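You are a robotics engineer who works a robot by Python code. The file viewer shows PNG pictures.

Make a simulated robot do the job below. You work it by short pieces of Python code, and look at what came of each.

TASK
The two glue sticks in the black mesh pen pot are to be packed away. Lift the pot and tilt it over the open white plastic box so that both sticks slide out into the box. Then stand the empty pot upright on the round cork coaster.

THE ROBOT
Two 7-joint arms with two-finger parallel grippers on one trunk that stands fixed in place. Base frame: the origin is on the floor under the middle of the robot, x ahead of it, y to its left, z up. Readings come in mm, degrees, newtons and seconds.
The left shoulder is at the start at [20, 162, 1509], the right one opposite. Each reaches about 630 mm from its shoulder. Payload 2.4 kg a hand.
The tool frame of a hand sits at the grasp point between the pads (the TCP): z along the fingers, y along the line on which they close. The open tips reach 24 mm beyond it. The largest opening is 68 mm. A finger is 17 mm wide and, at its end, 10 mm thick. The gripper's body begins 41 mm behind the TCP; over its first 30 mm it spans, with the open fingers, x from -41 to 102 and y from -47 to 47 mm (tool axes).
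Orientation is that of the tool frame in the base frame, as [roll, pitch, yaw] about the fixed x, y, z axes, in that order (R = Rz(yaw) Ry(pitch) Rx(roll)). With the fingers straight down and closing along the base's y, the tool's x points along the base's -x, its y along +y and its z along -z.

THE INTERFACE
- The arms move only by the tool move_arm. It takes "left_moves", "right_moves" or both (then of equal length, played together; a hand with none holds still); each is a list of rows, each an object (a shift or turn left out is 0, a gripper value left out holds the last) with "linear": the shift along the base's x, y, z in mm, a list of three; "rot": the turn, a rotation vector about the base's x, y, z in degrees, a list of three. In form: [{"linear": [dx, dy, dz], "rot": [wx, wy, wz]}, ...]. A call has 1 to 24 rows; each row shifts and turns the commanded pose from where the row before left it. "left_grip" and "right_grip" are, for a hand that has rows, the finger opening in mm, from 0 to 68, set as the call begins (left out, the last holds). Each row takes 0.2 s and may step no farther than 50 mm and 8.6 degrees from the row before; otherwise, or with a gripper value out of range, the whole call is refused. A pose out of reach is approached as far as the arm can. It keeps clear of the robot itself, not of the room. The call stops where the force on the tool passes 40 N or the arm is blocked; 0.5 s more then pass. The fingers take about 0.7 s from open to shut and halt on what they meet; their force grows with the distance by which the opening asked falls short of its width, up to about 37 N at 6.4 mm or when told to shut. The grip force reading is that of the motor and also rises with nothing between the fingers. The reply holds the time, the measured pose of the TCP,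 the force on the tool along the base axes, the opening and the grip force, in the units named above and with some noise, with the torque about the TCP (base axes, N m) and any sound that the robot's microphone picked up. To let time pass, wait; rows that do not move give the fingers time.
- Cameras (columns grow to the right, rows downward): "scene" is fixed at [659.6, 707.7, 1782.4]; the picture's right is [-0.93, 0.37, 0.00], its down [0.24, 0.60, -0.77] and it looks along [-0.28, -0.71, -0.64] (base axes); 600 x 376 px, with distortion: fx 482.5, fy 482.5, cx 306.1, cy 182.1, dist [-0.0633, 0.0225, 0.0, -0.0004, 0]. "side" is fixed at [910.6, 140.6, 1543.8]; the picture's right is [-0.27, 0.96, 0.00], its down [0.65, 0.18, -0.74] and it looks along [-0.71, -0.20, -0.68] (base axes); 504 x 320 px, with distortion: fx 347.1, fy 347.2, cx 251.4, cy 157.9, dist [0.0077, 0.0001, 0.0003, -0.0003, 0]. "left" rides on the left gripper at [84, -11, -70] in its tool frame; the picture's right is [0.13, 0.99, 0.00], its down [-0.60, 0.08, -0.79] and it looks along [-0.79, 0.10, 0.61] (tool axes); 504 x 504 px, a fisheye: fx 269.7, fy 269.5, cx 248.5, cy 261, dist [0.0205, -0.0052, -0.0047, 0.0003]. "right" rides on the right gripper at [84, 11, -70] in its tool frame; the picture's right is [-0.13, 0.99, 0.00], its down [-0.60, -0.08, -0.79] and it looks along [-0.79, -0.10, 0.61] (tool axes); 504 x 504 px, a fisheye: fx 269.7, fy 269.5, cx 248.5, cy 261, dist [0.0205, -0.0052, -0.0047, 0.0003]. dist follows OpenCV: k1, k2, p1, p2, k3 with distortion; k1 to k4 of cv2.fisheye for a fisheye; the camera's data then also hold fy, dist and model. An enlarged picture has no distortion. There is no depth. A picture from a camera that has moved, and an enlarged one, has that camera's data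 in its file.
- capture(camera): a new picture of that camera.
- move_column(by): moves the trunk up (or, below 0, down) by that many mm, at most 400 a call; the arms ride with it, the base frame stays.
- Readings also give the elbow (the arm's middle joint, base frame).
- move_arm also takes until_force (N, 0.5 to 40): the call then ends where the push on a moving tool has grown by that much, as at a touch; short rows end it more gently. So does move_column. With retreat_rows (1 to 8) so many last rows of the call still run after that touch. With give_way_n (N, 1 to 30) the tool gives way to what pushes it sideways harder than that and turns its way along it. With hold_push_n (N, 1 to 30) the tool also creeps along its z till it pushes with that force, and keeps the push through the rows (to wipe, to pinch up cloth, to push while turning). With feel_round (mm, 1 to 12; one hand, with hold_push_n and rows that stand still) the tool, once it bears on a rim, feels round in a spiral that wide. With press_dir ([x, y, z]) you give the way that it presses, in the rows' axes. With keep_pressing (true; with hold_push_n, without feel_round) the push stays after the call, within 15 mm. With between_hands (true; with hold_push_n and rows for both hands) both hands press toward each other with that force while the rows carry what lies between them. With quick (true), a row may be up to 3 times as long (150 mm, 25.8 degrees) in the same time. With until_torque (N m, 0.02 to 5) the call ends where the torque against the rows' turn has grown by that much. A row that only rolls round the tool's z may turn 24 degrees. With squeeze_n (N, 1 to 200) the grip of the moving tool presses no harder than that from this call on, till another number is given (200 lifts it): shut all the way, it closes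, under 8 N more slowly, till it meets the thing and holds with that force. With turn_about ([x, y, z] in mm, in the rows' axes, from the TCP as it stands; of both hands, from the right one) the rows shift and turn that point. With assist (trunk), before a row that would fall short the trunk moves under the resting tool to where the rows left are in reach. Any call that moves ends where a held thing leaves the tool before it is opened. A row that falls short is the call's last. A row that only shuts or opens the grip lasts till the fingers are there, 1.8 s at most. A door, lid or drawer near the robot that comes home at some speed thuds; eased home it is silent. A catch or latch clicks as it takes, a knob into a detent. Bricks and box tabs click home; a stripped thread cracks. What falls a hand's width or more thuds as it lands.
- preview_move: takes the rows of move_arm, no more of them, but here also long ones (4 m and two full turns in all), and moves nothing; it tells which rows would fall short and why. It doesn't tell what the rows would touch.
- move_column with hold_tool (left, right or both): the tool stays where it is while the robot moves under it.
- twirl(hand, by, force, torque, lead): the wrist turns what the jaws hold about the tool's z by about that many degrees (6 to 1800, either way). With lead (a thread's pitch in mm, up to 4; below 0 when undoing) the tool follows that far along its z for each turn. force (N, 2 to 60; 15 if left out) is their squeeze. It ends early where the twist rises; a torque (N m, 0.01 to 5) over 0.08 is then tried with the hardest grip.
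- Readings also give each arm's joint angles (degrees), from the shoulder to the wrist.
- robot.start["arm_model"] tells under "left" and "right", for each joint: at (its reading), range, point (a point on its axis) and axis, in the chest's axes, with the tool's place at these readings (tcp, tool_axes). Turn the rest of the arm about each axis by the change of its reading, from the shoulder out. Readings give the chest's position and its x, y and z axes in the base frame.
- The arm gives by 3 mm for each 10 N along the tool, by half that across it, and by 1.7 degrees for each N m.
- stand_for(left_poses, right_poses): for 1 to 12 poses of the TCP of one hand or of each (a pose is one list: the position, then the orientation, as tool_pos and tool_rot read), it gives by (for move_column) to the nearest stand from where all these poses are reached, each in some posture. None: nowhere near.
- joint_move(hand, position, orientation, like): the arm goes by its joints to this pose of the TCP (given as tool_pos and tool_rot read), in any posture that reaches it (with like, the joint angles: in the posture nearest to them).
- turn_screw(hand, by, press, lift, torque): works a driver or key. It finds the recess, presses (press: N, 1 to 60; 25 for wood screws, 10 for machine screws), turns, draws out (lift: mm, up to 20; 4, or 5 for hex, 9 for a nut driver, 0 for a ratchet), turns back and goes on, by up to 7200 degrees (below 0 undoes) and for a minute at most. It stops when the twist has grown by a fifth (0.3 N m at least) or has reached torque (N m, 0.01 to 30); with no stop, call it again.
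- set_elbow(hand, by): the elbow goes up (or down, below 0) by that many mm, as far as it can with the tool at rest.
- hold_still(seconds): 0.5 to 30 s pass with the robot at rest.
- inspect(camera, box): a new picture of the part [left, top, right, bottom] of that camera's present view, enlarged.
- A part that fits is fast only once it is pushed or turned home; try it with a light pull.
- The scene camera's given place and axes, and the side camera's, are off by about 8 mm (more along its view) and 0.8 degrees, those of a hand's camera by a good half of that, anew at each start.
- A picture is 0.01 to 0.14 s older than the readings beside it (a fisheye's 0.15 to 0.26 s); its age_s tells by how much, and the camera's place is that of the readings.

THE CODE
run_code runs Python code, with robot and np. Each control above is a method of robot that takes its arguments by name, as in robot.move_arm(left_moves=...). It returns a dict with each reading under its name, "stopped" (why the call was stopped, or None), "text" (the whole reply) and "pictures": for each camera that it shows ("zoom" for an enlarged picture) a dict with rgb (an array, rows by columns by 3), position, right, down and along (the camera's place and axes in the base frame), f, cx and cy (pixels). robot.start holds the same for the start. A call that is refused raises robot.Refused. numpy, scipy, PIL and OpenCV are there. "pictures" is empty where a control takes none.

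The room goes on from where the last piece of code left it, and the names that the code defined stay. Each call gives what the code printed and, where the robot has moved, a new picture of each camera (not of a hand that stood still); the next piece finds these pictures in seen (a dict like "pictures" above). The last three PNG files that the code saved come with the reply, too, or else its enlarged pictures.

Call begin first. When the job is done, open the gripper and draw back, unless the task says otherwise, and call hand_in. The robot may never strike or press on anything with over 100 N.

Request:
begin()

```text
The code runs in /workdir/runs/start0.
time: 0.0
left_tool_pos: [290.5, 248.1, 1158.4]
left_tool_rot: [180.0, -0.1, 180.0]
left_contact_force: [0.0, -0.3, 0.4]
left_wrist_torque: [0.0, -0.01, 0.01]
left_grip_width: 68.0
left_grip_force: 0.0
left_joint angles: [13.1, 47.2, -28.2, 100.4, 47.4, -88.9, 26.6]
left_elbow: [82.0, 328.4, 1347.3]
right_tool_pos: [234.4, -306.7, 1179.0]
right_tool_rot: [-180.0, -0.1, 180.0]
right_contact_force: [0.8, 0.3, -0.3]
right_wrist_torque: [-0.03, 0.02, -0.01]
right_grip_width: 68.3
right_grip_force: 0.0
right_joint angles: [9.3, 77.8, -41.4, 111.8, 64.9, -66.1, 32.6]
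right_elbow: [51.5, -390.6, 1441.1]
trunk travel left (down, up): [-722.0, 128.0]
chest position: [4.2, -0.2, 1508.6]
chest axes: [[1.0, -0.0002, -0.0046], [0.0002, 1.0, 0.0005], [0.0046, -0.0005, 1.0]]
at 0 s; pictures: scene, right, left, side
```

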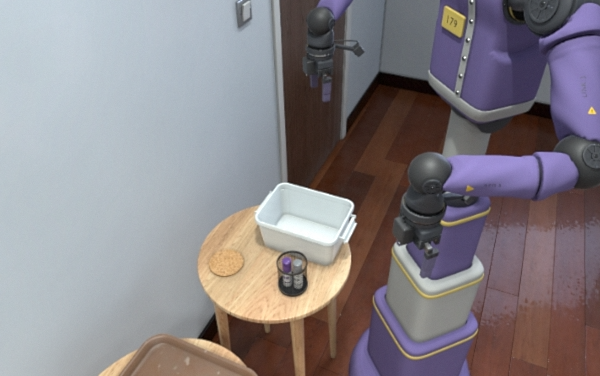

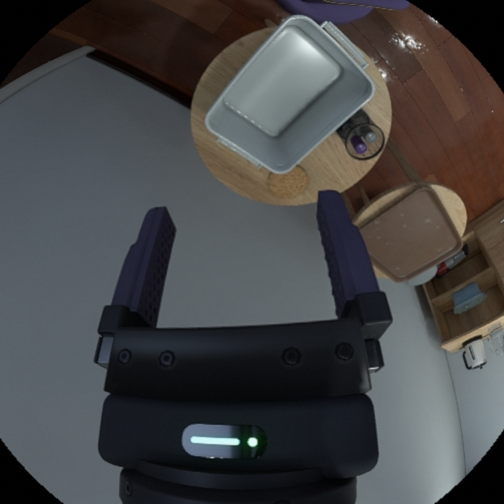

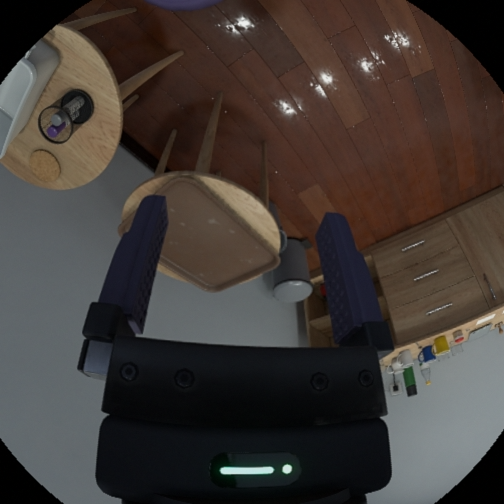

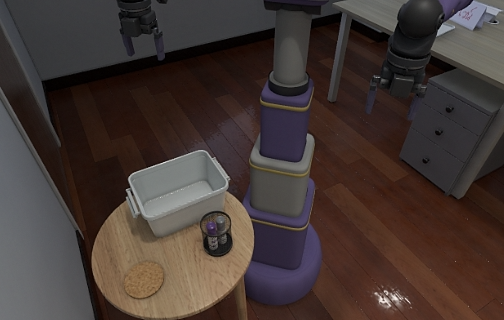

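```python
import json
print({k:(v if k not in('pictures','text') else '') for k,v in robot.start.items()})
for k,p in robot.start['pictures'].items():
    print(k,{a:b for a,b in p.items() if a!='rgb'})
a=robot.inspect(camera='scene',box=[190,170,370,330])
b=robot.inspect(camera='side',box=[85,140,265,320])
c=robot.inspect(camera='right',box=[185,5,405,215])
for r in (a,b,c):
    for k,p in r['pictures'].items(): print(k,p['rgb'].shape,{x:y for x,y in p.items() if x!='rgb'})
```

```text
{'stopped': None, 'text': '', 'time': 0.0, 'left_tool_pos': [290.5, 248.1, 1158.4], 'left_tool_rot': [180.0, -0.1, 180.0], 'left_contact_force': [0.0, -0.3, 0.4], 'left_wrist_torque': [0.0, -0.01, 0.01], 'left_grip_width': 68.0, 'left_grip_force': 0.0, 'left_joint angles': [13.1, 47.2, -28.2, 100.4, 47.4, -88.9, 26.6], 'left_elbow': [82.0, 328.4, 1347.3], 'right_tool_pos': [234.4, -306.7, 1179.0], 'right_tool_rot': [-180.0, -0.1, 180.0], 'right_contact_force': [0.8, 0.3, -0.3], 'right_wrist_torque': [-0.03, 0.02, -0.01], 'right_grip_width': 68.3, 'right_grip_force': 0.0, 'right_joint angles': [9.3, 77.8, -41.4, 111.8, 64.9, -66.1, 32.6], 'right_elbow': [51.5, -390.6, 1441.1], 'trunk travel left (down, up)': [-722.0, 128.0], 'chest position': [4.2, -0.2, 1508.6], 'chest axes': [[1.0, -0.0002, -0.0046], [0.0002, 1.0, 0.0005], [0.0046, -0.0005, 1.0]], 'pictures': '', 'arm_model': {'left': {'at': [13.1, 47.23, -28.17, 100.44, 47.43, -88.94, 26.65], 'range': [[-66.0, 170.0], [-23.0, 147.0], [-147.0, 147.0], [2.0, 144.0], [-164.0, 164.0], [-115.0, 115.0], [-172.0, 172.0]], 'point': [[15.9, 101.9, 0.3], [15.9, 163.1, 0.2], [27.1, 215.7, -47.2], [77.7, 330.2, -161.5], [149.3, 315.9, -180.1], [283.5, 248.6, -182.0], [283.8, 248.6, -237.0]], 'axis': [[0.0, -1.0, 0.0005], [0.9733, 0.0001, 0.2293],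 [-0.1557, -0.7338, 0.6613], [-0.311, -0.599, -0.7379], [-0.8938, 0.4483, 0.0129], [-0.4483, -0.8939, -0.0022], [-0.006, 0.0006, 1.0]], 'slides': [False, False, False, False, False, False, False], 'tcp': [284.5, 248.5, -348.0], 'tool_axes': [[-1.0, -0.0002, -0.006], [-0.0002, 1.0, -0.0006], [0.006, -0.0006, -1.0]]}, 'right': {'at': [9.28, 77.76, -41.41, 111.82, 64.93, -66.15, 32.63], 'range': [[-66.0, 170.0], [-23.0, 147.0], [-147.0, 147.0], [2.0, 144.0], [-164.0, 164.0], [-115.0, 115.0], [-172.0, 172.0]], 'point': [[15.9, -100.3, 0.4], [15.9, -161.4, 0.4], [18.4, -231.6, -14.6], [46.3, -391.5, -63.0], [110.0, -379.1, -101.4], [226.0, -305.0, -161.5], [226.3, -305.1, -216.5]], 'axis': [[0.0, -1.0, 0.0005], [-0.9865, -0.0001, -0.1639], [0.0347, -0.9774, -0.2086], [0.5323, -0.1585, 0.8316], [0.7723, 0.4933, -0.4003], [0.5396, -0.8419, 0.0037], [0.0057, -0.0007, -1.0]], 'slides': [False, False, False, False, False, False, False], 'tcp': [226.9, -305.2, -327.5], 'tool_axes': [[-1.0, -0.0004, -0.0057], [-0.0004, 1.0, -0.0007], [0.0057, -0.0007, -1.0]]}}}
scene {'position': array([ 659.6,  707.7, 1782.4]), 'right': array([-0.9298,  0.3681,  0.    ]), 'down': array([ 0.2368,  0.5981, -0.7656]), 'along': array([-0.2818, -0.7118, -0.6433]), 'f': 482.5, 'cx': 306.1, 'cy': 182.1, 'fy': 482.5, 'dist': array([-0.0633,  0.0225,  0.    , -0.0004,  0.    ]), 'model': 'radial', 'age_s': 0.121}
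right {'position': array([ 149.3, -295.1, 1248.5]), 'right': array([1.295e-01, 9.915e-01, 2.000e-04]), 'down': array([ 0.605 , -0.0792,  0.7923]), 'along': array([ 0.7856, -0.1024, -0.6102]), 'f': 269.7, 'cx': 248.5, 'cy': 261.0, 'fy': 269.5, 'dist': array([ 0.0205, -0.0052, -0.0047,  0.0003]), 'model': 'fisheye', 'age_s': 0.201}
left {'position': array([ 206.8,  235.4, 1230.4]), 'right': array([-1.292e-01,  9.916e-01,  9.000e-04]), 'down': array([0.6048, 0.0781, 0.7925]), 'along': array([ 0.7858,  0.103 , -0.6099]), 'f': 269.7, 'cx': 248.5, 'cy': 261.0, 'fy': 269.5, 'dist': array([ 0.0205, -0.0052, -0.0047,  0.0003]), 'model': 'fisheye', 'age_s': 0.203}
side {'position': array([ 910.6,  140.6, 1543.8]), 'right': array([-0.2712,  0.9625,  0.    ]), 'down': array([ 0.6505,  0.1833, -0.7371]), 'along': array([-0.7094, -0.1999, -0.6758]), 'f': 347.1, 'cx': 251.4, 'cy': 157.9, 'fy': 347.2, 'dist': array([ 0.0077,  0.0001,  0.0003, -0.0003,  0.    ]), 'model': 'radial', 'age_s': 0.08}
zoom (377, 600, 3) {'position': array([ 659.6,  707.7, 1782.4]), 'right': array([-0.9298,  0.3681,  0.    ]), 'down': array([ 0.2368,  0.5981, -0.7656]), 'along': array([-0.2818, -0.7118, -0.6433]), 'f': 1126.2, 'cx': 361.5, 'cy': 28.2, 'age_s': 0.121}
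zoom (319, 504, 3) {'position': array([ 910.6,  140.6, 1543.8]), 'right': array([-0.2712,  0.9625,  0.    ]), 'down': array([ 0.6505,  0.1833, -0.7371]), 'along': array([-0.7094, -0.1999, -0.6758]), 'f': 616.4, 'cx': 387.2, 'cy': 31.7, 'age_s': 0.08}
zoom (504, 504, 3) {'position': array([ 149.3, -295.1, 1248.5]), 'right': array([1.295e-01, 9.915e-01, 2.000e-04]), 'down': array([ 0.605 , -0.0792,  0.7923]), 'along': array([ 0.7856, -0.1024, -0.6102]), 'f': 332.9, 'cx': 138.3, 'cy': 561.6, 'age_s': 0.201}
at 0 s; pictures: 002_zoom.png, 003_zoom.png, 004_zoom.png
```

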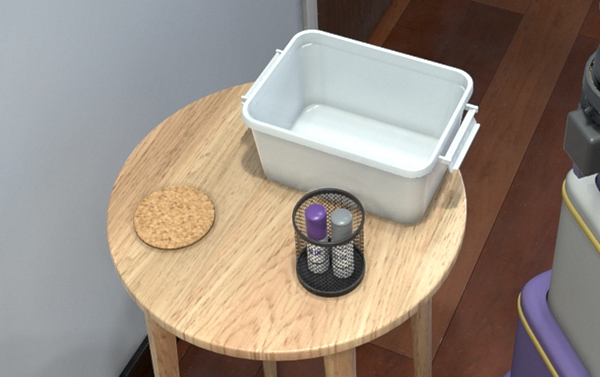

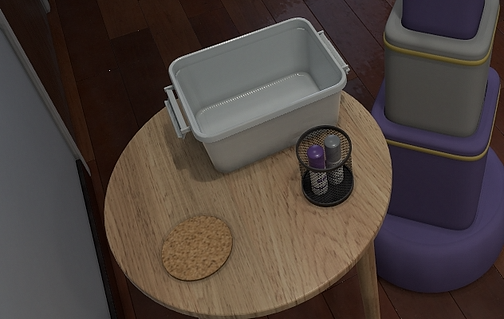

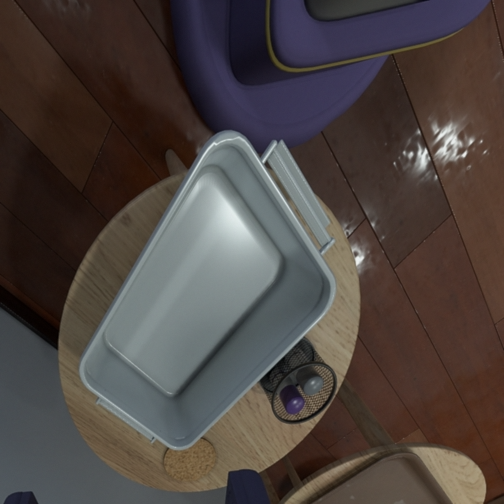

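```python
import cv2
from PIL import Image
from scipy.spatial.transform import Rotation as Rot
from scipy.optimize import least_squares
def ray(p,u,v):
    f=p['f'];fy=p.get('fy',f)
    m=p.get('model')
    K=np.array([[f,0,p['cx']],[0,fy,p['cy']],[0,0,1.]])
    if m=='fisheye':
        xd=(u-p['cx'])/f; yd=(v-p['cy'])/fy; td=np.hypot(xd,yd); k=p['dist']; t=td
        for _ in range(20): t=td/(1+k[0]*t**2+k[1]*t**4+k[2]*t**6+k[3]*t**8)
        d=np.sin(t)*(xd*p['right']+yd*p['down'])/max(td,1e-9)+np.cos(t)*p['along']
    else:
        if m=='radial':
            x,y=cv2.undistortPoints(np.array([[[u,v]]],float),K,np.array(p['dist']))[0,0]
        else: x,y=(u-p['cx'])/f,(v-p['cy'])/fy
        d=x*p['right']+y*p['down']+p['along']
    return np.array(p['position'],float),d/np.linalg.norm(d)
def proj(p,X):
    X=np.atleast_2d(X)-p['position']
    x,y,z=X@p['right'],X@p['down'],X@p['along']
    f=p['f'];fy=p.get('fy',f);m=p.get('model')
    if m=='fisheye':
        r=np.hypot(x,y);t=np.arctan2(r,z);k=p['dist'];td=t*(1+k[0]*t**2+k[1]*t**4+k[2]*t**6+k[3]*t**8)
        return np.c_[p['cx']+f*td*x/r,p['cy']+fy*td*y/r]
    x=x/z;y=y/z
    if m=='radial':
        k=p['dist'];r2=x*x+y*y;s=1+k[0]*r2+k[1]*r2*r2+k[4]*r2**3
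        x,y=x*s+2*k[2]*x*y+k[3]*(r2+2*x*x),y*s+k[2]*(r2+2*y*y)+2*k[3]*x*y
    return np.c_[p['cx']+f*x,p['cy']+fy*y]
def tri(*obs):
    A=np.zeros((3,3));B=np.zeros(3);rs=[ray(*o) for o in obs]
    for o,d in rs:
        M=np.eye(3)-np.outer(d,d);A+=M;B+=M@o
    X=np.linalg.solve(A,B)
    return X.round(1),[round(float(np.linalg.norm(np.cross(X-o,d))),1) for o,d in rs]
def onz(p,u,v,z):
    o,d=ray(p,u,v);return (o+d*(z-o[2])/d[2]).round(1)
A0,B0,C0=a['pictures']['zoom'],b['pictures']['zoom'],c['pictures']['zoom']
print('coaster',tri((A0,174,217),(B0,197,247),(C0,189,459)))
print('pot rim',tri((A0,328,216),(B0,324,148),(C0,304,391)))
print('purple',tri((A0,316,210),(B0,316,151),(C0,292,403)))
print('grey',tri((A0,342,215),(B0,332,141),(C0,313,384)))
print('pot base',tri((A0,331,270),(B0,328,186)))
print('box c1',tri((A0,303,31),(B0,171,64),(C0,81,377)))
print('box c2',tri((A0,245,120),(B0,201,140),(C0,182,449)))
print('box c3',tri((A0,425,172),(B0,346,82),(C0,335,282)))
print('box c4',tri((A0,470,76),(B0,305,19),(C0,227,131)))
a=robot.inspect(camera='scene',box=[245,235,345,300])
b=robot.inspect(camera='side',box=[175,200,259,260])
c=robot.inspect(camera='left',box=[20,70,110,160])
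```

```text
coaster (array([ 544.2, -248. ,  695.1]), [9.9, 6.4, 4.8])
pot rim (array([ 389.1, -100.5,  788.3]), [7.8, 4.9, 4.2])
purple (array([ 400.5, -111.5,  791.5]), [8.5, 2.6, 6.4])
grey (array([376.8, -92.3, 793.5]), [9.4, 4.6, 5.8])
pot base (array([ 375.9, -113. ,  663. ]), [1.8, 1.8])
box c1 (array([ 319.2, -388.8,  819.3]), [9.8, 6.5, 4.7])
box c2 (array([ 439.6, -268.5,  811.3]), [12.9, 8.8, 6.2])
box c3 (array([ 267. , -105.5,  806.7]), [8.6, 5.3, 4.7])
box c4 (array([ 152.7, -223.6,  817.6]), [9.0, 2.6, 6.7])
at 0 s; pictures: 005_zoom.png, 006_zoom.png, 007_zoom.png
```

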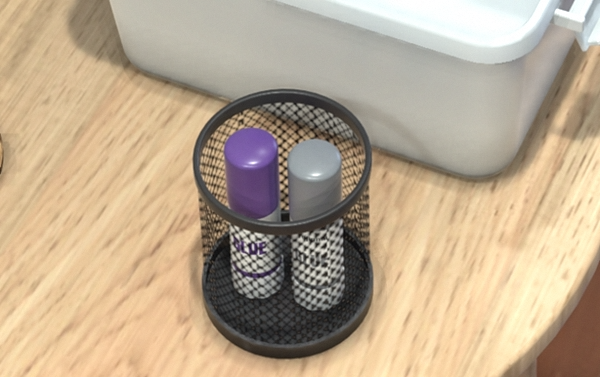

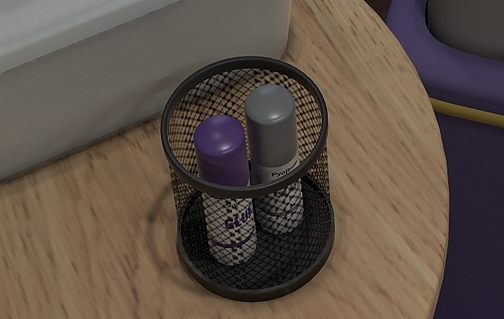

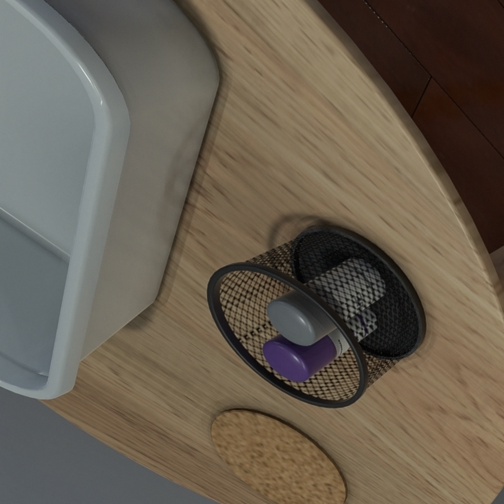

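```python
A1,B1,L1=a['pictures']['zoom'],b['pictures']['zoom'],c['pictures']['zoom']
S0=robot.start['pictures']
def circfit(P):
    P=np.array(P)[:,:2];A=np.c_[2*P,np.ones(len(P))];s=np.linalg.lstsq(A,(P**2).sum(1),rcond=None)[0]
    r=np.sqrt(s[2]+s[0]**2+s[1]**2);return s[:2].round(1),round(r,1),(np.hypot(*(P-s[:2]).T)-r).round(1)
print(tri((A1,283,162),(B1,244,127),(L1,287,335),(C0,304,391)))
print(tri((B1,244,127),(L1,287,335),(C0,304,391)))
print('base',tri((A1,287,292),(B1,255,237),(L1,358,296)))
for z in (780,790):
    print(circfit([onz(A1,u,v,z) for u,v in [(193,160),(283,89),(372,162),(283,235)]]))
    print(circfit([onz(B1,u,v,z) for u,v in [(160,135),(240,57),(329,120),(245,196)]]))
    print(circfit([onz(L1,u,v,z) for u,v in [(207,290),(240,262),(369,375),(335,407)]]))
for z in (690,):
    print('table',circfit([onz(A0,u,v,z) for u,v in [(108,215),(466,205),(290,348),(180,112),(400,310)]]))
    print('table',circfit([onz(B0,u,v,z) for u,v in [(105,205),(392,170),(150,118),(330,285),(170,300)]]))
    print('coaster',circfit([onz(A0,u,v,z) for u,v in [(134,220),(215,213),(175,186),(172,248)]]))
print('wall side',[onz(S0['side'],u,v,0) for u,v in [(44,92),(80,215),(97,310)]])
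print('wall scene',[onz(S0['scene'],u,v,0) for u,v in [(380,85),(342,140),(215,335)]])
```

```text
(array([ 390.3, -101.9,  791.7]), [11.9, 5.5, 8.7, 1.7])
(array([ 393.1, -104.6,  794.3]), [4.3, 4.8, 3.5])
base (array([ 391.9, -102.8,  697.2]), [14.3, 5.3, 12.0])
(array([ 380.3, -101. ]), np.float64(43.1), array([-1.2,  1.2, -1.2,  1.2]))
(array([ 386.5, -107.4]), np.float64(43.1), array([-0.4,  0.4, -0.4,  0.4]))
(array([ 402.9, -120.4]), np.float64(44.1), array([ 0.5, -0.5,  0.4, -0.4]))
(array([383.1, -93. ]), np.float64(42.7), array([-1.2,  1.1, -1.2,  1.2]))
(array([ 393.3, -104.2]), np.float64(42.6), array([-0.4,  0.3, -0.3,  0.4]))
(array([ 398.5, -112.5]), np.float64(43.1), array([ 0.5, -0.5,  0.4, -0.4]))
table (array([ 392.3, -222.8]), np.float64(224.3), array([ 2.9,  2.8, -0.1, -2.7, -3. ]))
table (array([ 401.8, -231.2]), np.float64(230.5), array([ 0.7, -2.7,  1.1,  4.7, -4. ]))
coaster (array([ 534.9, -246. ]), np.float64(50.6), array([-0.1, -0.1,  0.1,  0.1]))
wall side [array([-1021.2, -2184.7,     0. ]), array([    1.4, -1107.1,     0. ]), array([ 438.1, -705.1,    0. ])]
wall scene [array([-1064.7, -2123.3,     0. ]), array([ -489.8, -1570. ,     0. ]), array([ 601. , -478.2,    0. ])]
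at 0 s; pictures: none, as the robot has not moved
```

```python
AM=robot.start['arm_model']
def fk(q,hand='right',full=False):
    m=AM[hand];R=np.eye(3);t=np.zeros(3);pts=[]
    for i in range(7):
        p=np.array(m['point'][i]);ax=np.array(m['axis'][i]);ax=ax/np.linalg.norm(ax)
        pts.append(R@p+t)
        Ri=Rot.from_rotvec(ax*np.radians(q[i]-m['at'][i])).as_matrix()
        t=t+R@(p-Ri@p);R=R@Ri
    T=R@np.array(m['tcp'])+t;Rt=R@np.array(m['tool_axes']).T
    return (T,Rt,np.array(pts)) if full else (T,Rt)
RNG=np.array(AM['right']['range'])
def ik(P,R,cz,q0,hand='right',w=0.02):
    Pc=np.array(P)-np.array([4.2,0,cz]);q0=np.clip(q0,RNG[:,0]+3.1,RNG[:,1]-3.1)
    def f(q):
        T,Rt=fk(q,hand);return np.r_[T-Pc,Rot.from_matrix(Rt@R.T).as_rotvec()*200,w*(q-q0)]
    s=least_squares(f,q0,bounds=(RNG[:,0]+3,RNG[:,1]-3),max_nfev=60)
    return s.x,np.linalg.norm(s.fun[:6])
def RM(rpy): return Rot.from_euler('xyz',rpy,degrees=True).as_matrix()
def RPY(R): return Rot.from_matrix(R).as_euler('xyz',degrees=True).round(2).tolist()
def rv(ax,deg): return Rot.from_rotvec(np.array(ax,float)/np.linalg.norm(ax)*np.radians(deg)).as_matrix()
print(fk(AM['right']['at'],full=True))
print('tray', tri((S0['scene'],157,337),(S0['left'],212,291)))
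print([onz(S0['left'],u,v,690) for u,v in [(122,225),(190,173),(280,245)]])
# fingers down, camera on the far side / near side: wrist roll
for yaw in range(0,360,45):
    R=RM([180,0,yaw]);q,e=ik([380,-100,880],R,1250,np.array(AM['right']['at']))
    print(yaw,R[:,0].round(2),q.round(0),round(e,1))
```

```text
(array([ 226.9, -305.2, -327.5]), array([[-1.0e+00, -4.0e-04,  5.7e-03],
       [-4.0e-04,  1.0e+00, -7.0e-04],
       [-5.7e-03, -7.0e-04, -1.0e+00]]), array([[  15.9, -100.3,    0.4],
       [  15.9, -161.4,    0.4],
       [  18.4, -231.6,  -14.6],
       [  46.3, -391.5,  -63. ],
       [ 110. , -379.1, -101.4],
       [ 226. , -305. , -161.5],
       [ 226.3, -305.1, -216.5]]))
tray (array([719.8, 183.9, 961.8]), [50.1, 50.1])
[array([776.3, -71.4, 690. ]), array([579.1, 143.6, 690. ]), array([810.9, 412. , 690. ])]
0 [1. 0. 0.] [  54.   21.  -77.   64.   60.  -74. -137.] 0.1
45 [0.71 0.71 0.  ] [ 36.  10. -36.  64.  27. -90. 161.] 0.0
90 [0. 1. 0.] [ 39.  14. -45.  64.  35. -87. 121.] 0.0
135 [-0.71  0.71  0.  ] [ 42.  16. -53.  64.  42. -84.  79.] 0.0
180 [-1.  0.  0.] [ 45.  18. -59.  64.  47. -82.  37.] 0.0
225 [-0.71 -0.71  0.  ] [ 48.  19. -65.  64.  51. -80.  -6.] 0.0
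270 [-0. -1.  0.] [ 50.  20. -70.  64.  55. -78. -49.] 0.0
315 [ 0.71 -0.71  0.  ] [ 52.  21. -74.  64.  58. -76. -93.] 0.0
at 0 s; pictures: none, as the robot has not moved
```

```python
print('tray',tri((S0['right'],405,233),(S0['left'],205,230)))
def show(r,keys=('right_tool_pos','right_tool_rot','right_contact_force','right_wrist_torque','right_grip_width','right_grip_force','right_joint angles','right_elbow','chest position','stopped')):
    print({k:r.get(k) for k in keys})
last=None
def pose(r): return np.array(r['right_tool_pos'],float),RM(r['right_tool_rot'])
def rows_to(P0,R0,P1,R1,step=30,astep=6,n=None):
    dP=np.array(P1)-P0;w=np.degrees(Rot.from_matrix(R1@R0.T).as_rotvec())
    n=n or int(max(1,np.ceil(np.linalg.norm(dP)/step),np.ceil(np.linalg.norm(w)/astep)))
    return [{'linear':(dP/n).tolist(),'rot':(w/n).tolist()} for _ in range(n)]
r=robot.move_column(by=-200);show(r)
P,R=pose(r)
r=robot.move_arm(right_moves=rows_to(P,R,[330,-130,930],RM([180,0,180])));show(r);last=r
```

```text
tray (array([827.4, 178. , 645.6]), [5.1, 5.1])
{'right_tool_pos': [232.8, -305.6, 979.7], 'right_tool_rot': [179.9, -0.1, 180.0], 'right_contact_force': [0.0, 0.1, 0.1], 'right_wrist_torque': [0.01, 0.02, 0.01], 'right_grip_width': 68.3, 'right_grip_force': 0.0, 'right_joint angles': [5.6, 77.8, -37.0, 112.7, 64.2, -66.1, 32.8], 'right_elbow': [52.0, -393.1, 1245.3], 'chest position': [9.8, -0.1, 1311.5], 'stopped': None}
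{'right_tool_pos': [329.6, -131.0, 929.3], 'right_tool_rot': [-180.0, -0.1, 180.0], 'right_contact_force': [-0.1, 0.4, -0.5], 'right_wrist_torque': [0.0, 0.03, -0.01], 'right_grip_width': 68.3, 'right_grip_force': 0.0, 'right_joint angles': [31.0, 29.2, -50.7, 87.3, 40.6, -86.9, 40.7], 'right_elbow': [149.9, -261.9, 1129.5], 'chest position': [10.5, 0.9, 1310.5], 'stopped': None}
at 6 s; pictures: scene, right, left, side
```

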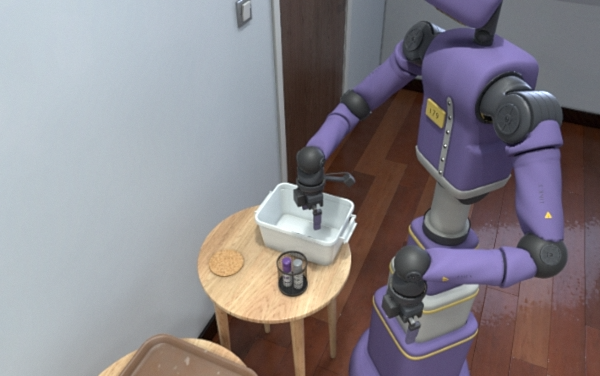

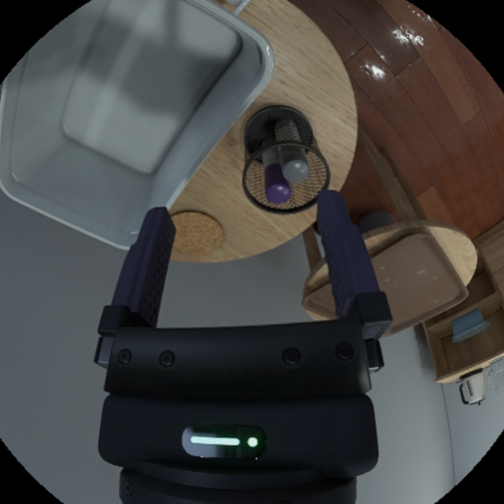

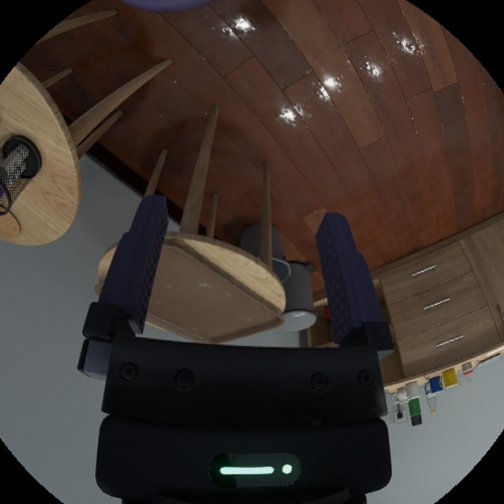

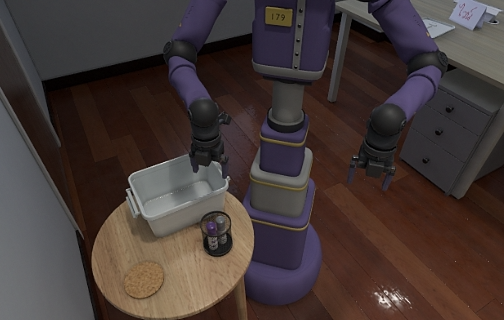

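```python
V={}
def snap(name,box=None):
    r=robot.capture(camera='right');V[name]=r['pictures']['right'];Image.fromarray(V[name]['rgb']).resize((1008,1008),Image.LANCZOS).save(name+'.png')
def zoom_at(cam,X,half,full=None):
    p=full or robot.capture(camera=cam)['pictures'][cam]
    u,v=proj(p,X)[0];H,W=p['rgb'].shape[:2]
    hv=half*H/W
    u=np.clip(u,half,W-half);v=np.clip(v,hv,H-hv)
    return robot.inspect(camera=cam,box=[int(u-half),int(v-hv),int(u+half),int(v+hv)])['pictures']['zoom']
def go(P1,R1,step=30,astep=6,**kw):
    global last
    P,R=pose(last);rows=rows_to(P,R,P1,R1,step,astep)
    for i in range(0,len(rows),24):
        last=robot.move_arm(right_moves=rows[i:i+24],**kw)
        if last['stopped']: break
    show(last);return last
Z={}
snap('v1');Z['v1']=zoom_at('right',[392,-104,760],70,V['v1'])
go([400,-200,930],RM([180,0,225]));robot.hold_still(seconds=0.5)
snap('v2');Z['v2']=zoom_at('right',[392,-104,760],70,V['v2'])
go([400,-130,920],RM([180,0,100]));robot.hold_still(seconds=0.5)
snap('v3');Z['v3']=zoom_at('right',[392,-104,760],70,V['v3'])
Image.fromarray(np.hstack([Z[k]['rgb'] for k in('v1','v2','v3')])).save('zz.png')
```

```text
{'right_tool_pos': [400.1, -199.5, 929.3], 'right_tool_rot': [179.9, 0.0, -134.8], 'right_contact_force': [0.7, 0.3, 0.0], 'right_wrist_torque': [-0.03, 0.02, 0.02], 'right_grip_width': 68.3, 'right_grip_force': 0.1, 'right_joint angles': [46.2, 28.4, -55.4, 57.2, 52.6, -76.2, -24.0], 'right_elbow': [193.5, -257.2, 1161.8], 'chest position': [11.9, 0.5, 1309.2], 'stopped': None}
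{'right_tool_pos': [399.6, -129.1, 923.2], 'right_tool_rot': [-179.6, 0.2, 99.8], 'right_contact_force': [-0.2, 0.0, 0.6], 'right_wrist_torque': [-0.02, -0.02, 0.03], 'right_grip_width': 68.3, 'right_grip_force': 0.0, 'right_joint angles': [39.7, 12.7, -37.5, 56.6, 30.9, -84.6, 102.3], 'right_elbow': [187.5, -199.7, 1132.1], 'chest position': [11.7, 1.5, 1306.9], 'stopped': None}
at 14 s; pictures: scene, right, side, v2.png, v3.png, zz.png
```

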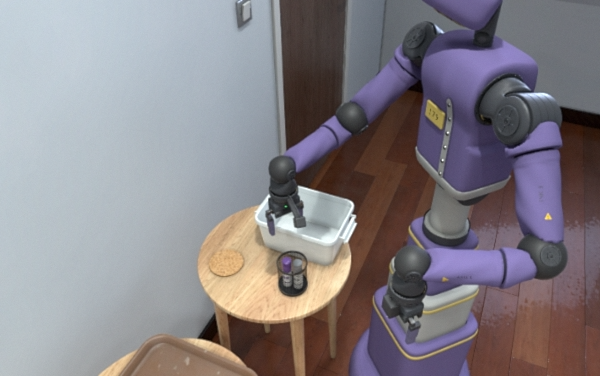

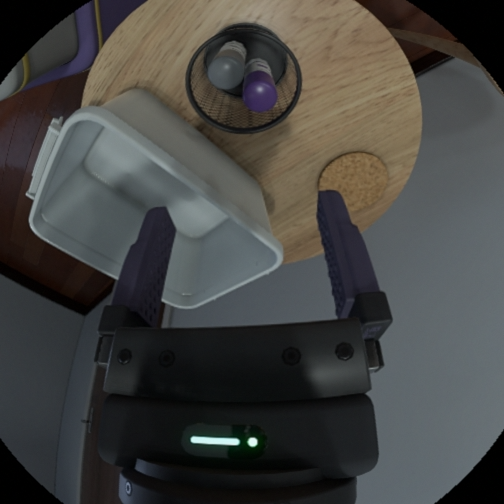

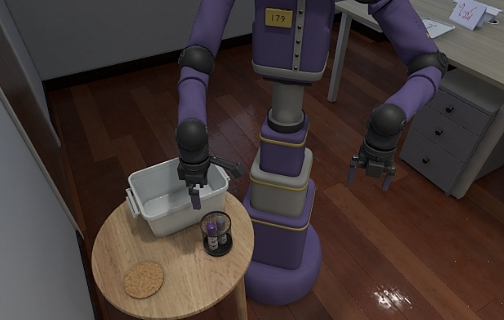

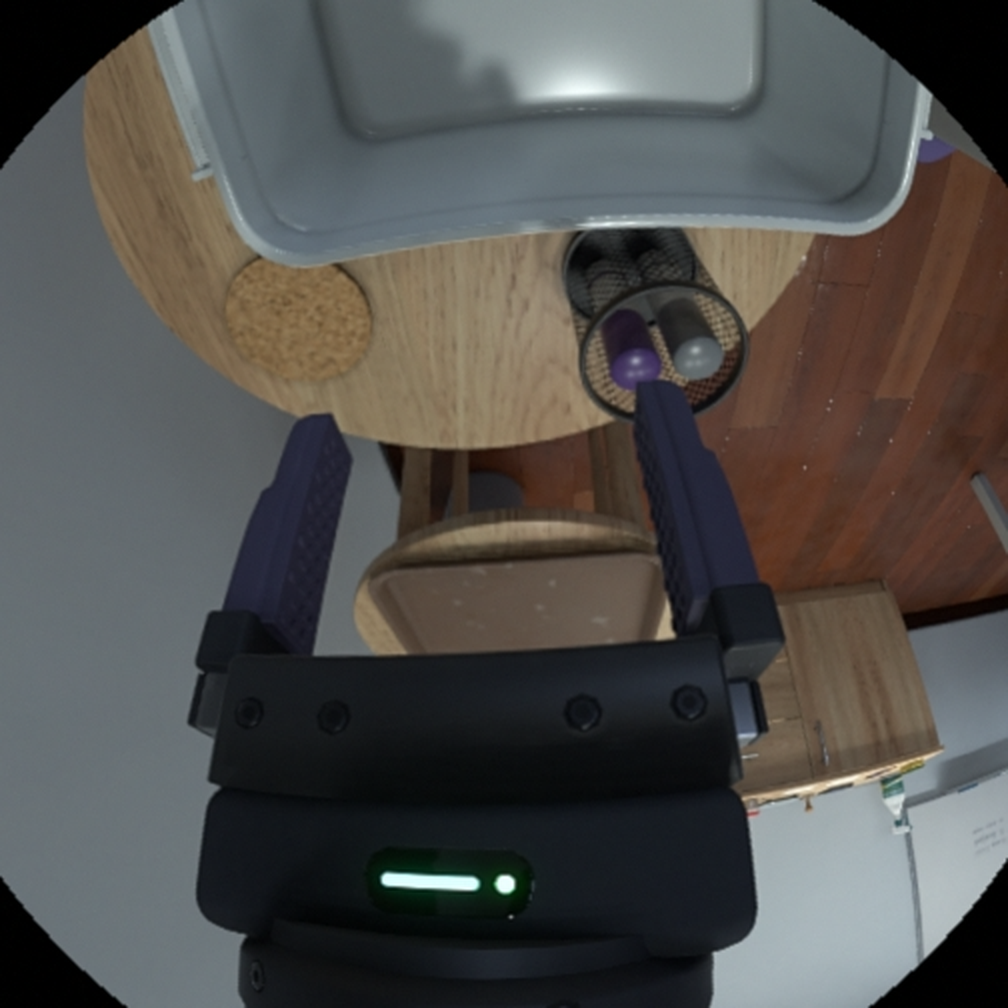

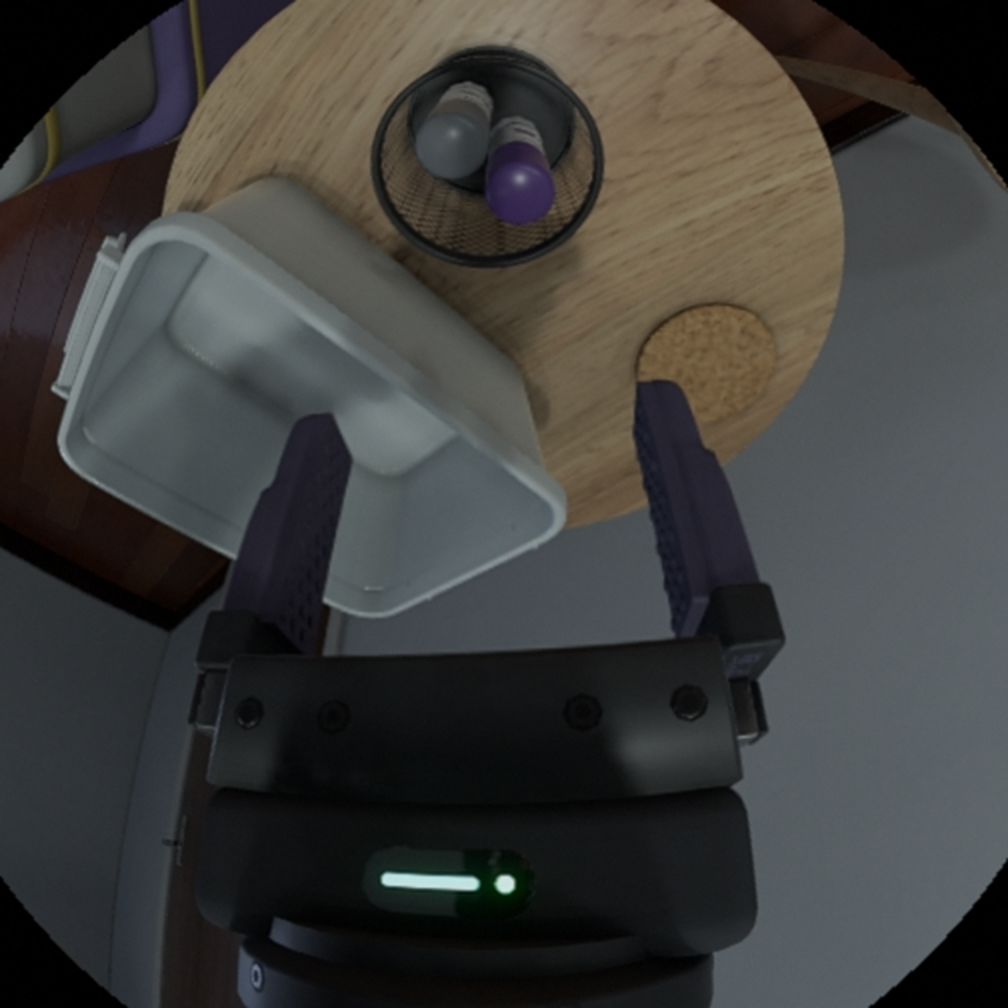

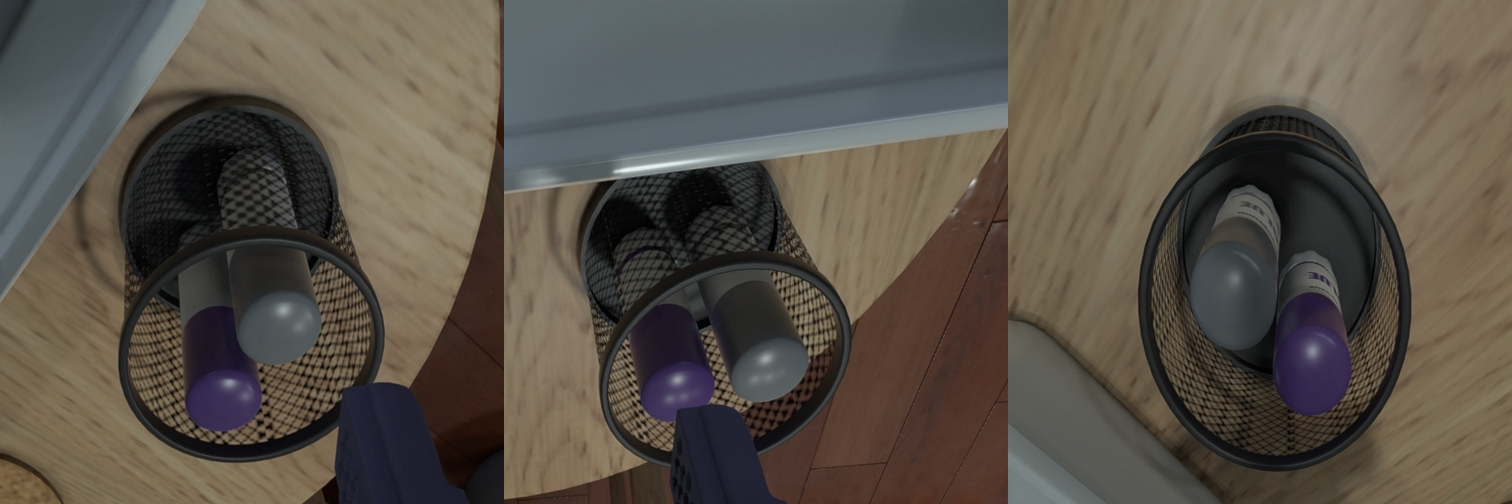

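```python
def corr(p,c):
    q=dict(p);M=np.c_[p['right'],p['down'],p['along']]
    q['position']=p['position']+M@c[:3];M2=M@Rot.from_rotvec(np.radians(c[3:6])).as_matrix()
    q['right'],q['down'],q['along']=M2.T;return q
def hz(p,u,v,z):
    o,d=ray(p,u,v);return o+d*(z-o[2])/d[2]
rim={'v1':[(119,362),(265,226),(384,335),(238,462)],'v2':[(96,385),(258,252),(348,335)],'v3':[(131,310),(267,137),(403,305),(272,470)]}
base={'v1':[(119,205),(235,97)],'v2':[(76,262)],'v3':[(270,106)]}
coast={'v1':[(196,211),(224,235),(195,260)],'v2':[(112.5,158),(186,163),(155,190)],'v3':[(319,187),(388,176),(359,152),(360,208.5)]}
def res(x):
    c=x[:6];out=list(c[:3]/2.5*0.6)+list(c[3:]/0.4*0.6)
    for k,pts in rim.items():
        for u,v in pts: out.append(np.linalg.norm(hz(corr(Z[k],c),u,v,x[8])[:2]-x[6:8])-x[9])
    for k,pts in base.items():
        for u,v in pts: out.append(0.5*(np.linalg.norm(hz(corr(Z[k],c),u,v,x[10])[:2]-x[6:8])-x[9]+0.5))
    for k,pts in coast.items():
        for u,v in pts: out.append(0.4*(np.linalg.norm(hz(corr(V[k],c),u,v,x[13])[:2]-x[11:13])-x[14]))
    out.append(0.2*(x[13]-x[10]-3))
    return np.array(out)
s=least_squares(res,np.r_[np.zeros(6),392,-104,792,42,695,540,-247,698,50]);print(s.x.round(2),s.fun.round(1))
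CC=s.x[:6];X=s.x
print('grey',tri(*[(corr(Z[k],CC),u,v) for k,u,v in [('v1',279,327),('v2',266,369),('v3',227,295)]]))
print('purple',tri(*[(corr(Z[k],CC),u,v) for k,u,v in [('v1',223,399),('v2',173,390),('v3',304,370)]]))
print('box c2',tri(*[(corr(V[k],CC),u,v) for k,u,v in [('v1',127,248),('v2',133,128),('v3',283,256)]]))
print('box c3',tri(*[(corr(V[k],CC),u,v) for k,u,v in [('v1',273,59),('v2',445,112),('v3',80,109)]]))
Image.fromarray(V['v1']['rgb']).resize((1008,1008),Image.LANCZOS).save('v1.png')
```

```text
[-6.0000e-01  1.2800e+00  1.6800e+00  9.4000e-01  5.6000e-01  1.5000e-01
  3.9594e+02 -9.9380e+01  7.8899e+02  4.1810e+01  6.8965e+02  5.5326e+02
 -2.4650e+02  6.9334e+02  5.2540e+01] [-0.1  0.3  0.4  1.4  0.8  0.2 -0.2  1.3 -0.4  0.2  0.1 -1.   0.  -0.1
 -0.9  0.2 -0.   0.5  0.1 -0.2  0.9  2.1 -0.4  3.3 -0.7 -0.1 -1.6 -1.
 -0.2 -0.3 -1.2  0.1]
grey (array([383.9, -89.9, 791.7]), [1.1, 1.0, 0.3])
purple (array([ 408.6, -107.9,  791.2]), [0.9, 1.2, 0.4])
box c2 (array([ 445.5, -273.8,  808.8]), [6.2, 4.8, 3.5])
box c3 (array([ 279.1, -103.1,  816.1]), [3.1, 1.9, 2.0])
at 14 s; pictures: v1.png
```

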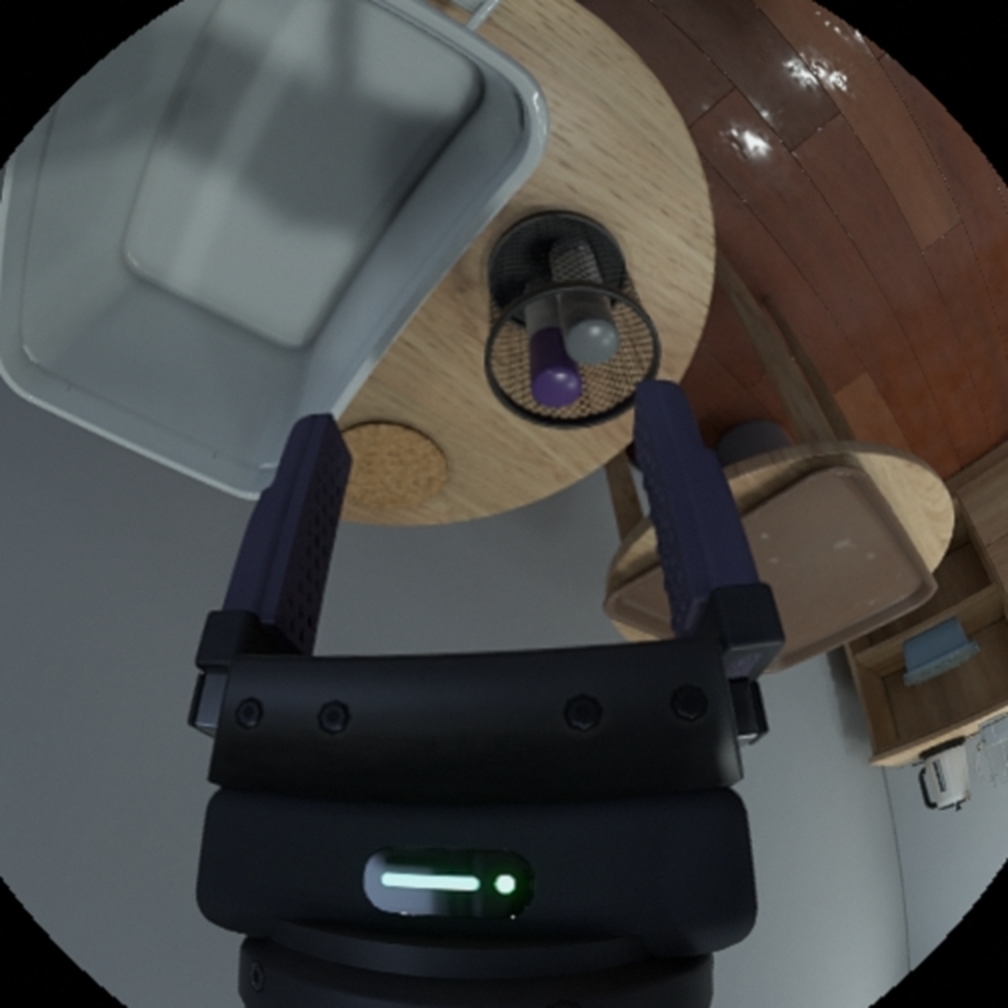

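```python
bp={'v1':[(548,125),(480,232),(400,335),(340,413),(250,498),(150,455),(40,407),(3,190),(480,35)],
    'v2':[(215,190),(300,266),(450,238),(600,227),(850,234),(915,160),(185,60)],
    'v3':[(60,440),(150,513),(235,558),(370,616),(470,579),(565,510),(150,228)]}
def rr(P,x):
    c,s_=np.cos(np.radians(x[2])),np.sin(np.radians(x[2]));P=np.atleast_2d(P)[:,:2]-x[:2]
    a_=np.abs(P@[c,s_])-x[3]+x[5];b_=np.abs(P@[-s_,c])-x[4]+x[5]
    return np.hypot(np.maximum(a_,0),np.maximum(b_,0))+np.minimum(np.maximum(a_,b_),0)-x[5]
def resb(x): return np.concatenate([rr(hz(corr(V[k],CC),u/2,v/2,x[6]),x) for k in bp for u,v in bp[k]])
s=least_squares(resb,[300,-245,137,130,92,25,812],loss='soft_l1');print(s.x.round(1),s.fun.round(1));BX=s.x
sc=robot.capture(camera='scene')['pictures']['scene'];sd=robot.capture(camera='side')['pictures']['side']
P,R=pose(last)
g1=zoom_at('scene',P+[0,0,80],75,sc);g2=zoom_at('side',P+[0,0,80],80,sd)
def draw(p,pts,col=(255,0,0),img=None,sc=1):
    im=img if img is not None else cv2.resize(p['rgb'],None,fx=sc,fy=sc)
    for u,v in proj(p,np.array(pts)): cv2.circle(im,(int(round(u*sc)),int(round(v*sc))),1,col,-1)
    return im
boxw=[P+R@np.array([x,y,z]) for x in np.linspace(-41,41,12) for y in(-47,47) for z in(-41,-71)]+[P+R@np.array([0,0,z]) for z in np.arange(-166,25,10)]+[P+R@np.array([84,11,-70])]
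Image.fromarray(draw(g1,boxw,sc=1.5)).save('g1.png');Image.fromarray(draw(g2,boxw,sc=1.8)).save('g2.png')
```

```text
[ 302.3 -246.4  135.5  125.7   93.1   32.3  812. ] [-0.1 -0.7 -0.6 -2.4 -0.3 -1.9  0.9  4.8 -1.   5.1  3.  -0.3  1.4  3.7
  2.8 -0.6 -0.7 -0.5  0.1 -0.7  0.1 -0.3  0.1]
at 14 s; pictures: g1.png, g2.png
```

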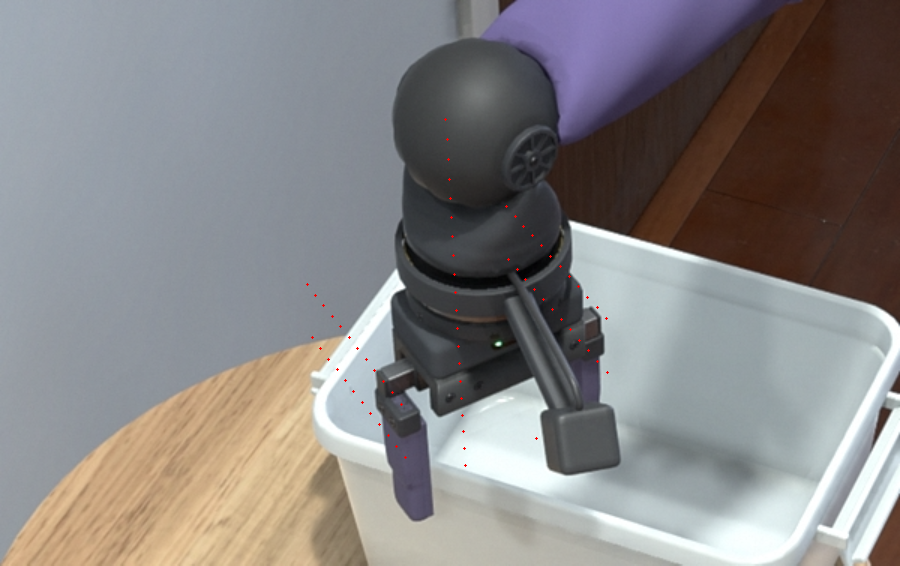

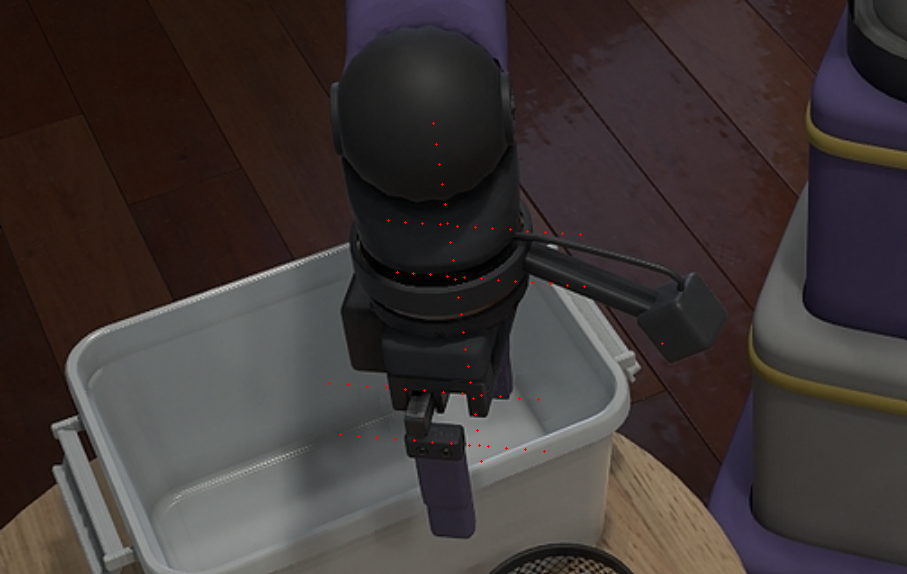

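```python
ZT=690.;PC=np.array([396,-99.4,789.5]);PR=41.8;PH=99.5;CO=np.array([551,-247.])
def az(a_): return np.array([np.cos(np.radians(a_)),np.sin(np.radians(a_)),0.])
UZ=np.array([0,0,1.])
def grasp(phi=50,H=16,r0=38):
    s_,c_=np.sin(np.radians(phi)),np.cos(np.radians(phi))
    z=np.array([0,-s_,-c_]);x=np.array([0,c_,-s_]);y=np.cross(z,x)
    tip=np.array([r0,-(H+8.5*s_)*s_/c_/2,-H]);return tip-24*z,np.c_[x,y,z]
Gp,GR=grasp();print(Gp,GR)
def tool_of(Pp,Rp): return Pp+Rp@Gp,Rp@GR
def upright(al): return np.c_[az(al),az(al+90),UZ]
def tilted(gam,th,rho):
    t=np.radians(th);r_=np.radians(rho);d=az(gam)
    u=np.sin(t)*d+np.cos(t)*UZ;l=np.cos(t)*d-np.sin(t)*UZ
    lp=np.array([-np.sin(r_),-np.cos(r_),0]);up=UZ
    return np.c_[u,l,np.cross(u,l)]@np.c_[up,lp,np.cross(up,lp)].T,l
def boxpts(x0,x1,y0,y1,z0,z1,n=5): return np.array([[x,y,z] for x in np.linspace(x0,x1,n) for y in np.linspace(y0,y1,n) for z in np.linspace(z0,z1,n)])
ang=np.radians(np.arange(0,360,15))
GP=np.vstack([boxpts(-9,9,-20,20,-41,24),boxpts(-22,22,-45,45,-85,-41,7),boxpts(-43,-20,-30,30,-95,-50),boxpts(70,110,-10,32,-100,-55),boxpts(30,80,-5,25,-105,-75)]+
  [np.c_[38*np.cos(ang),38*np.sin(ang),np.full(24,z)] for z in range(-195,-84,10)])
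POT=np.vstack([np.c_[PR*np.cos(ang),PR*np.sin(ang),np.full(24,z)] for z in np.linspace(-PH,0,11)])
def boxdist(W):
    d=rr(W,BX);dz=W[:,2]-815
    inset=np.clip((812-W[:,2])/122,0,1)*14
    dh=np.maximum(np.maximum(d,-d-10-inset),0)
    D=np.hypot(dh,np.maximum(dz,0))
    c,s_=np.cos(np.radians(BX[2])),np.sin(np.radians(BX[2]));Q=W[:,:2]-BX[:2]
    a_=np.abs(Q@[c,s_]);b_=np.abs(Q@[-s_,c])
    Dh=np.sqrt(np.maximum(np.abs(a_-138)-14,0)**2+np.maximum(b_-55,0)**2+np.maximum(W[:,2]-815,0)**2)
    return np.minimum(D,Dh).min()
def clear(Pp,Rp):
    P,R=tool_of(Pp,Rp);return round(boxdist(P+GP@R.T),1),round(boxdist(Pp+POT@Rp.T),1)
def report(tag,Pp,Rp,cz,q0):
    P,R=tool_of(Pp,Rp);q,e=ik(P,R,cz,q0);pts=fk(q,full=True)[2]+[10,0,cz]
    print(tag,'cz',cz,'P',P.round(0),'q',q.round(0),'err',round(e,1),'clr',clear(Pp,Rp),'elb',pts[3].round(0),'wr',pts[5].round(0));return q
q0=np.array(last['right_joint angles'])
for cz in(1250,1200,1150): q=report('pick',PC,upright(54),cz,q0)
for al in (54,70,80,90):
  for cz in (1100,1050): report(f'place{al}',np.r_[CO,795],upright(al),cz,q)
d=az(135.5)
for rho in(0,20):
  for th,zl in((90,800),(110,800),(120,805),(135,825)):
    Rp,l=tilted(135.5,th,rho);lip=np.r_[BX[:2],zl]-20*d
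    report(f'pour{rho},{th}',lip-PR*l,Rp,1250,np.array([10,50,-40,110,40,-60,-100.]))
```

```text
[38.          4.97105897 -0.57309737] [[ 0.          1.          0.        ]
 [ 0.64278761  0.         -0.76604444]
 [-0.76604444  0.         -0.64278761]]
pick cz 1250 P [414. -66. 789.] q [ 38. -14. -74.  13. -20. -50. 118.] err 23.0 clr (np.float64(60.8), np.float64(35.9)) elb [ 170.  -81. 1075.] wr [303.  -6. 914.]
pick cz 1200 P [414. -66. 789.] q [ 39.  -6. -76.  35. -13. -66. 110.] err 0.0 clr (np.float64(60.8), np.float64(35.9)) elb [ 180. -112. 1023.] wr [317.   9. 896.]
pick cz 1150 P [414. -66. 789.] q [ 40.   4. -73.  61. -10. -82. 103.] err 0.0 clr (np.float64(60.8), np.float64(35.9)) elb [ 186. -154.  971.] wr [317.   9. 896.]
place54 cz 1100 P [ 569. -213.  794.] q [ 63.   4. -63.  13.   6. -39.  77.] err 23.8 clr (np.float64(63.8), np.float64(67.0)) elb [ 245. -153. 1001.] wr [ 447. -145.  908.]
place54 cz 1050 P [ 569. -213.  794.] q [ 68.   3. -61.  13.  10. -45.  71.] err 7.2 clr (np.float64(63.8), np.float64(67.0)) elb [ 254. -151.  973.] wr [ 464. -141.  902.]
place70 cz 1100 P [ 559. -210.  794.] q [ 61.   6. -62.  14.  15. -28.  59.] err 1.6 clr (np.float64(43.1), np.float64(67.1)) elb [ 243. -165.  996.] wr [ 444. -166.  902.]
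place70 cz 1050 P [ 559. -210.  794.] q [ 61.  20. -65.  45.  18. -48.  61.] err 0.0 clr (np.float64(43.1), np.float64(67.1)) elb [ 236. -222.  949.] wr [ 446. -166.  901.]
place80 cz 1100 P [ 553. -209.  794.] q [ 59.  19. -72.  36.  25. -30.  55.] err 0.1 clr (np.float64(17.6), np.float64(67.2)) elb [ 230. -218.  986.] wr [ 433. -187.  901.]
place80 cz 1050 P [ 553. -209.  794.] q [ 60.  27. -68.  53.  26. -42.  53.] err 0.0 clr (np.float64(17.6), np.float64(67.2)) elb [ 226. -250.  949.] wr [ 433. -187.  901.]
place90 cz 1100 P [ 546. -209.  794.] q [ 60.  26. -82.  42.  40. -22.  45.] err 0.1 clr (np.float64(0.0), np.float64(67.4)) elb [ 225. -243.  992.] wr [ 425. -209.  901.]
place90 cz 1050 P [ 546. -209.  794.] q [ 61.  33. -72.  58.  37. -35.  42.] err 0.0 clr (np.float64(0.0), np.float64(67.4)) elb [ 218. -270.  954.] wr [ 425. -209.  901.]
pour0,90 cz 1250 P [ 290. -288.  847.] q [  3.  47. -44.  98.  -6. -69. -81.] err 0.0 clr (np.float64(26.3), np.float64(0.0)) elb [  55. -323. 1075.] wr [ 220. -213.  974.]
pour0,110 cz 1250 P [ 279. -277.  844.] q [  3.  41. -56.  91. -35. -77. -63.] err 0.0 clr (np.float64(22.7), np.float64(19.2)) elb [  50. -301. 1056.] wr [ 182. -176.  927.]
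pour0,120 cz 1250 P [ 274. -271.  846.] q [  5.  37. -64.  85. -44. -84. -55.] err 0.0 clr (np.float64(16.9), np.float64(39.2)) elb [  57. -288. 1048.] wr [ 168. -162.  903.]
pour0,135 cz 1250 P [ 267. -265.  858.] q [ 10.  33. -74.  74. -52. -97. -46.] err 0.0 clr (np.float64(9.5), np.float64(53.1)) elb [  70. -269. 1040.] wr [ 154. -149.  873.]
pour20,90 cz 1250 P [ 293. -285.  859.] q [ 16.  42. -55.  93.  -1. -89. -92.] err 0.0 clr (np.float64(36.1), np.float64(0.0)) elb [  95. -305. 1070.] wr [ 253. -179.  979.]
pour20,110 cz 1250 P [ 279. -271.  856.] q [ 13.  35. -63.  87. -25. -96. -78.] err 0.0 clr (np.float64(36.5), np.float64(19.3)) elb [  85. -279. 1049.] wr [ 214. -141.  932.]
pour20,120 cz 1250 P [ 272. -264.  857.] q [  14.   31.  -69.   80.  -33. -101.  -70.] err 0.0 clr (np.float64(24.3), np.float64(39.4)) elb [  87. -263. 1041.] wr [ 200. -126.  907.]
pour20,135 cz 1250 P [ 263. -255.  867.] q [  16.   25.  -77.   69.  -41. -110.  -60.] err 0.0 clr (np.float64(10.0), np.float64(52.7)) elb [  94. -241. 1034.] wr [ 185. -112.  876.]
at 14 s; pictures: none, as the robot has not moved
```

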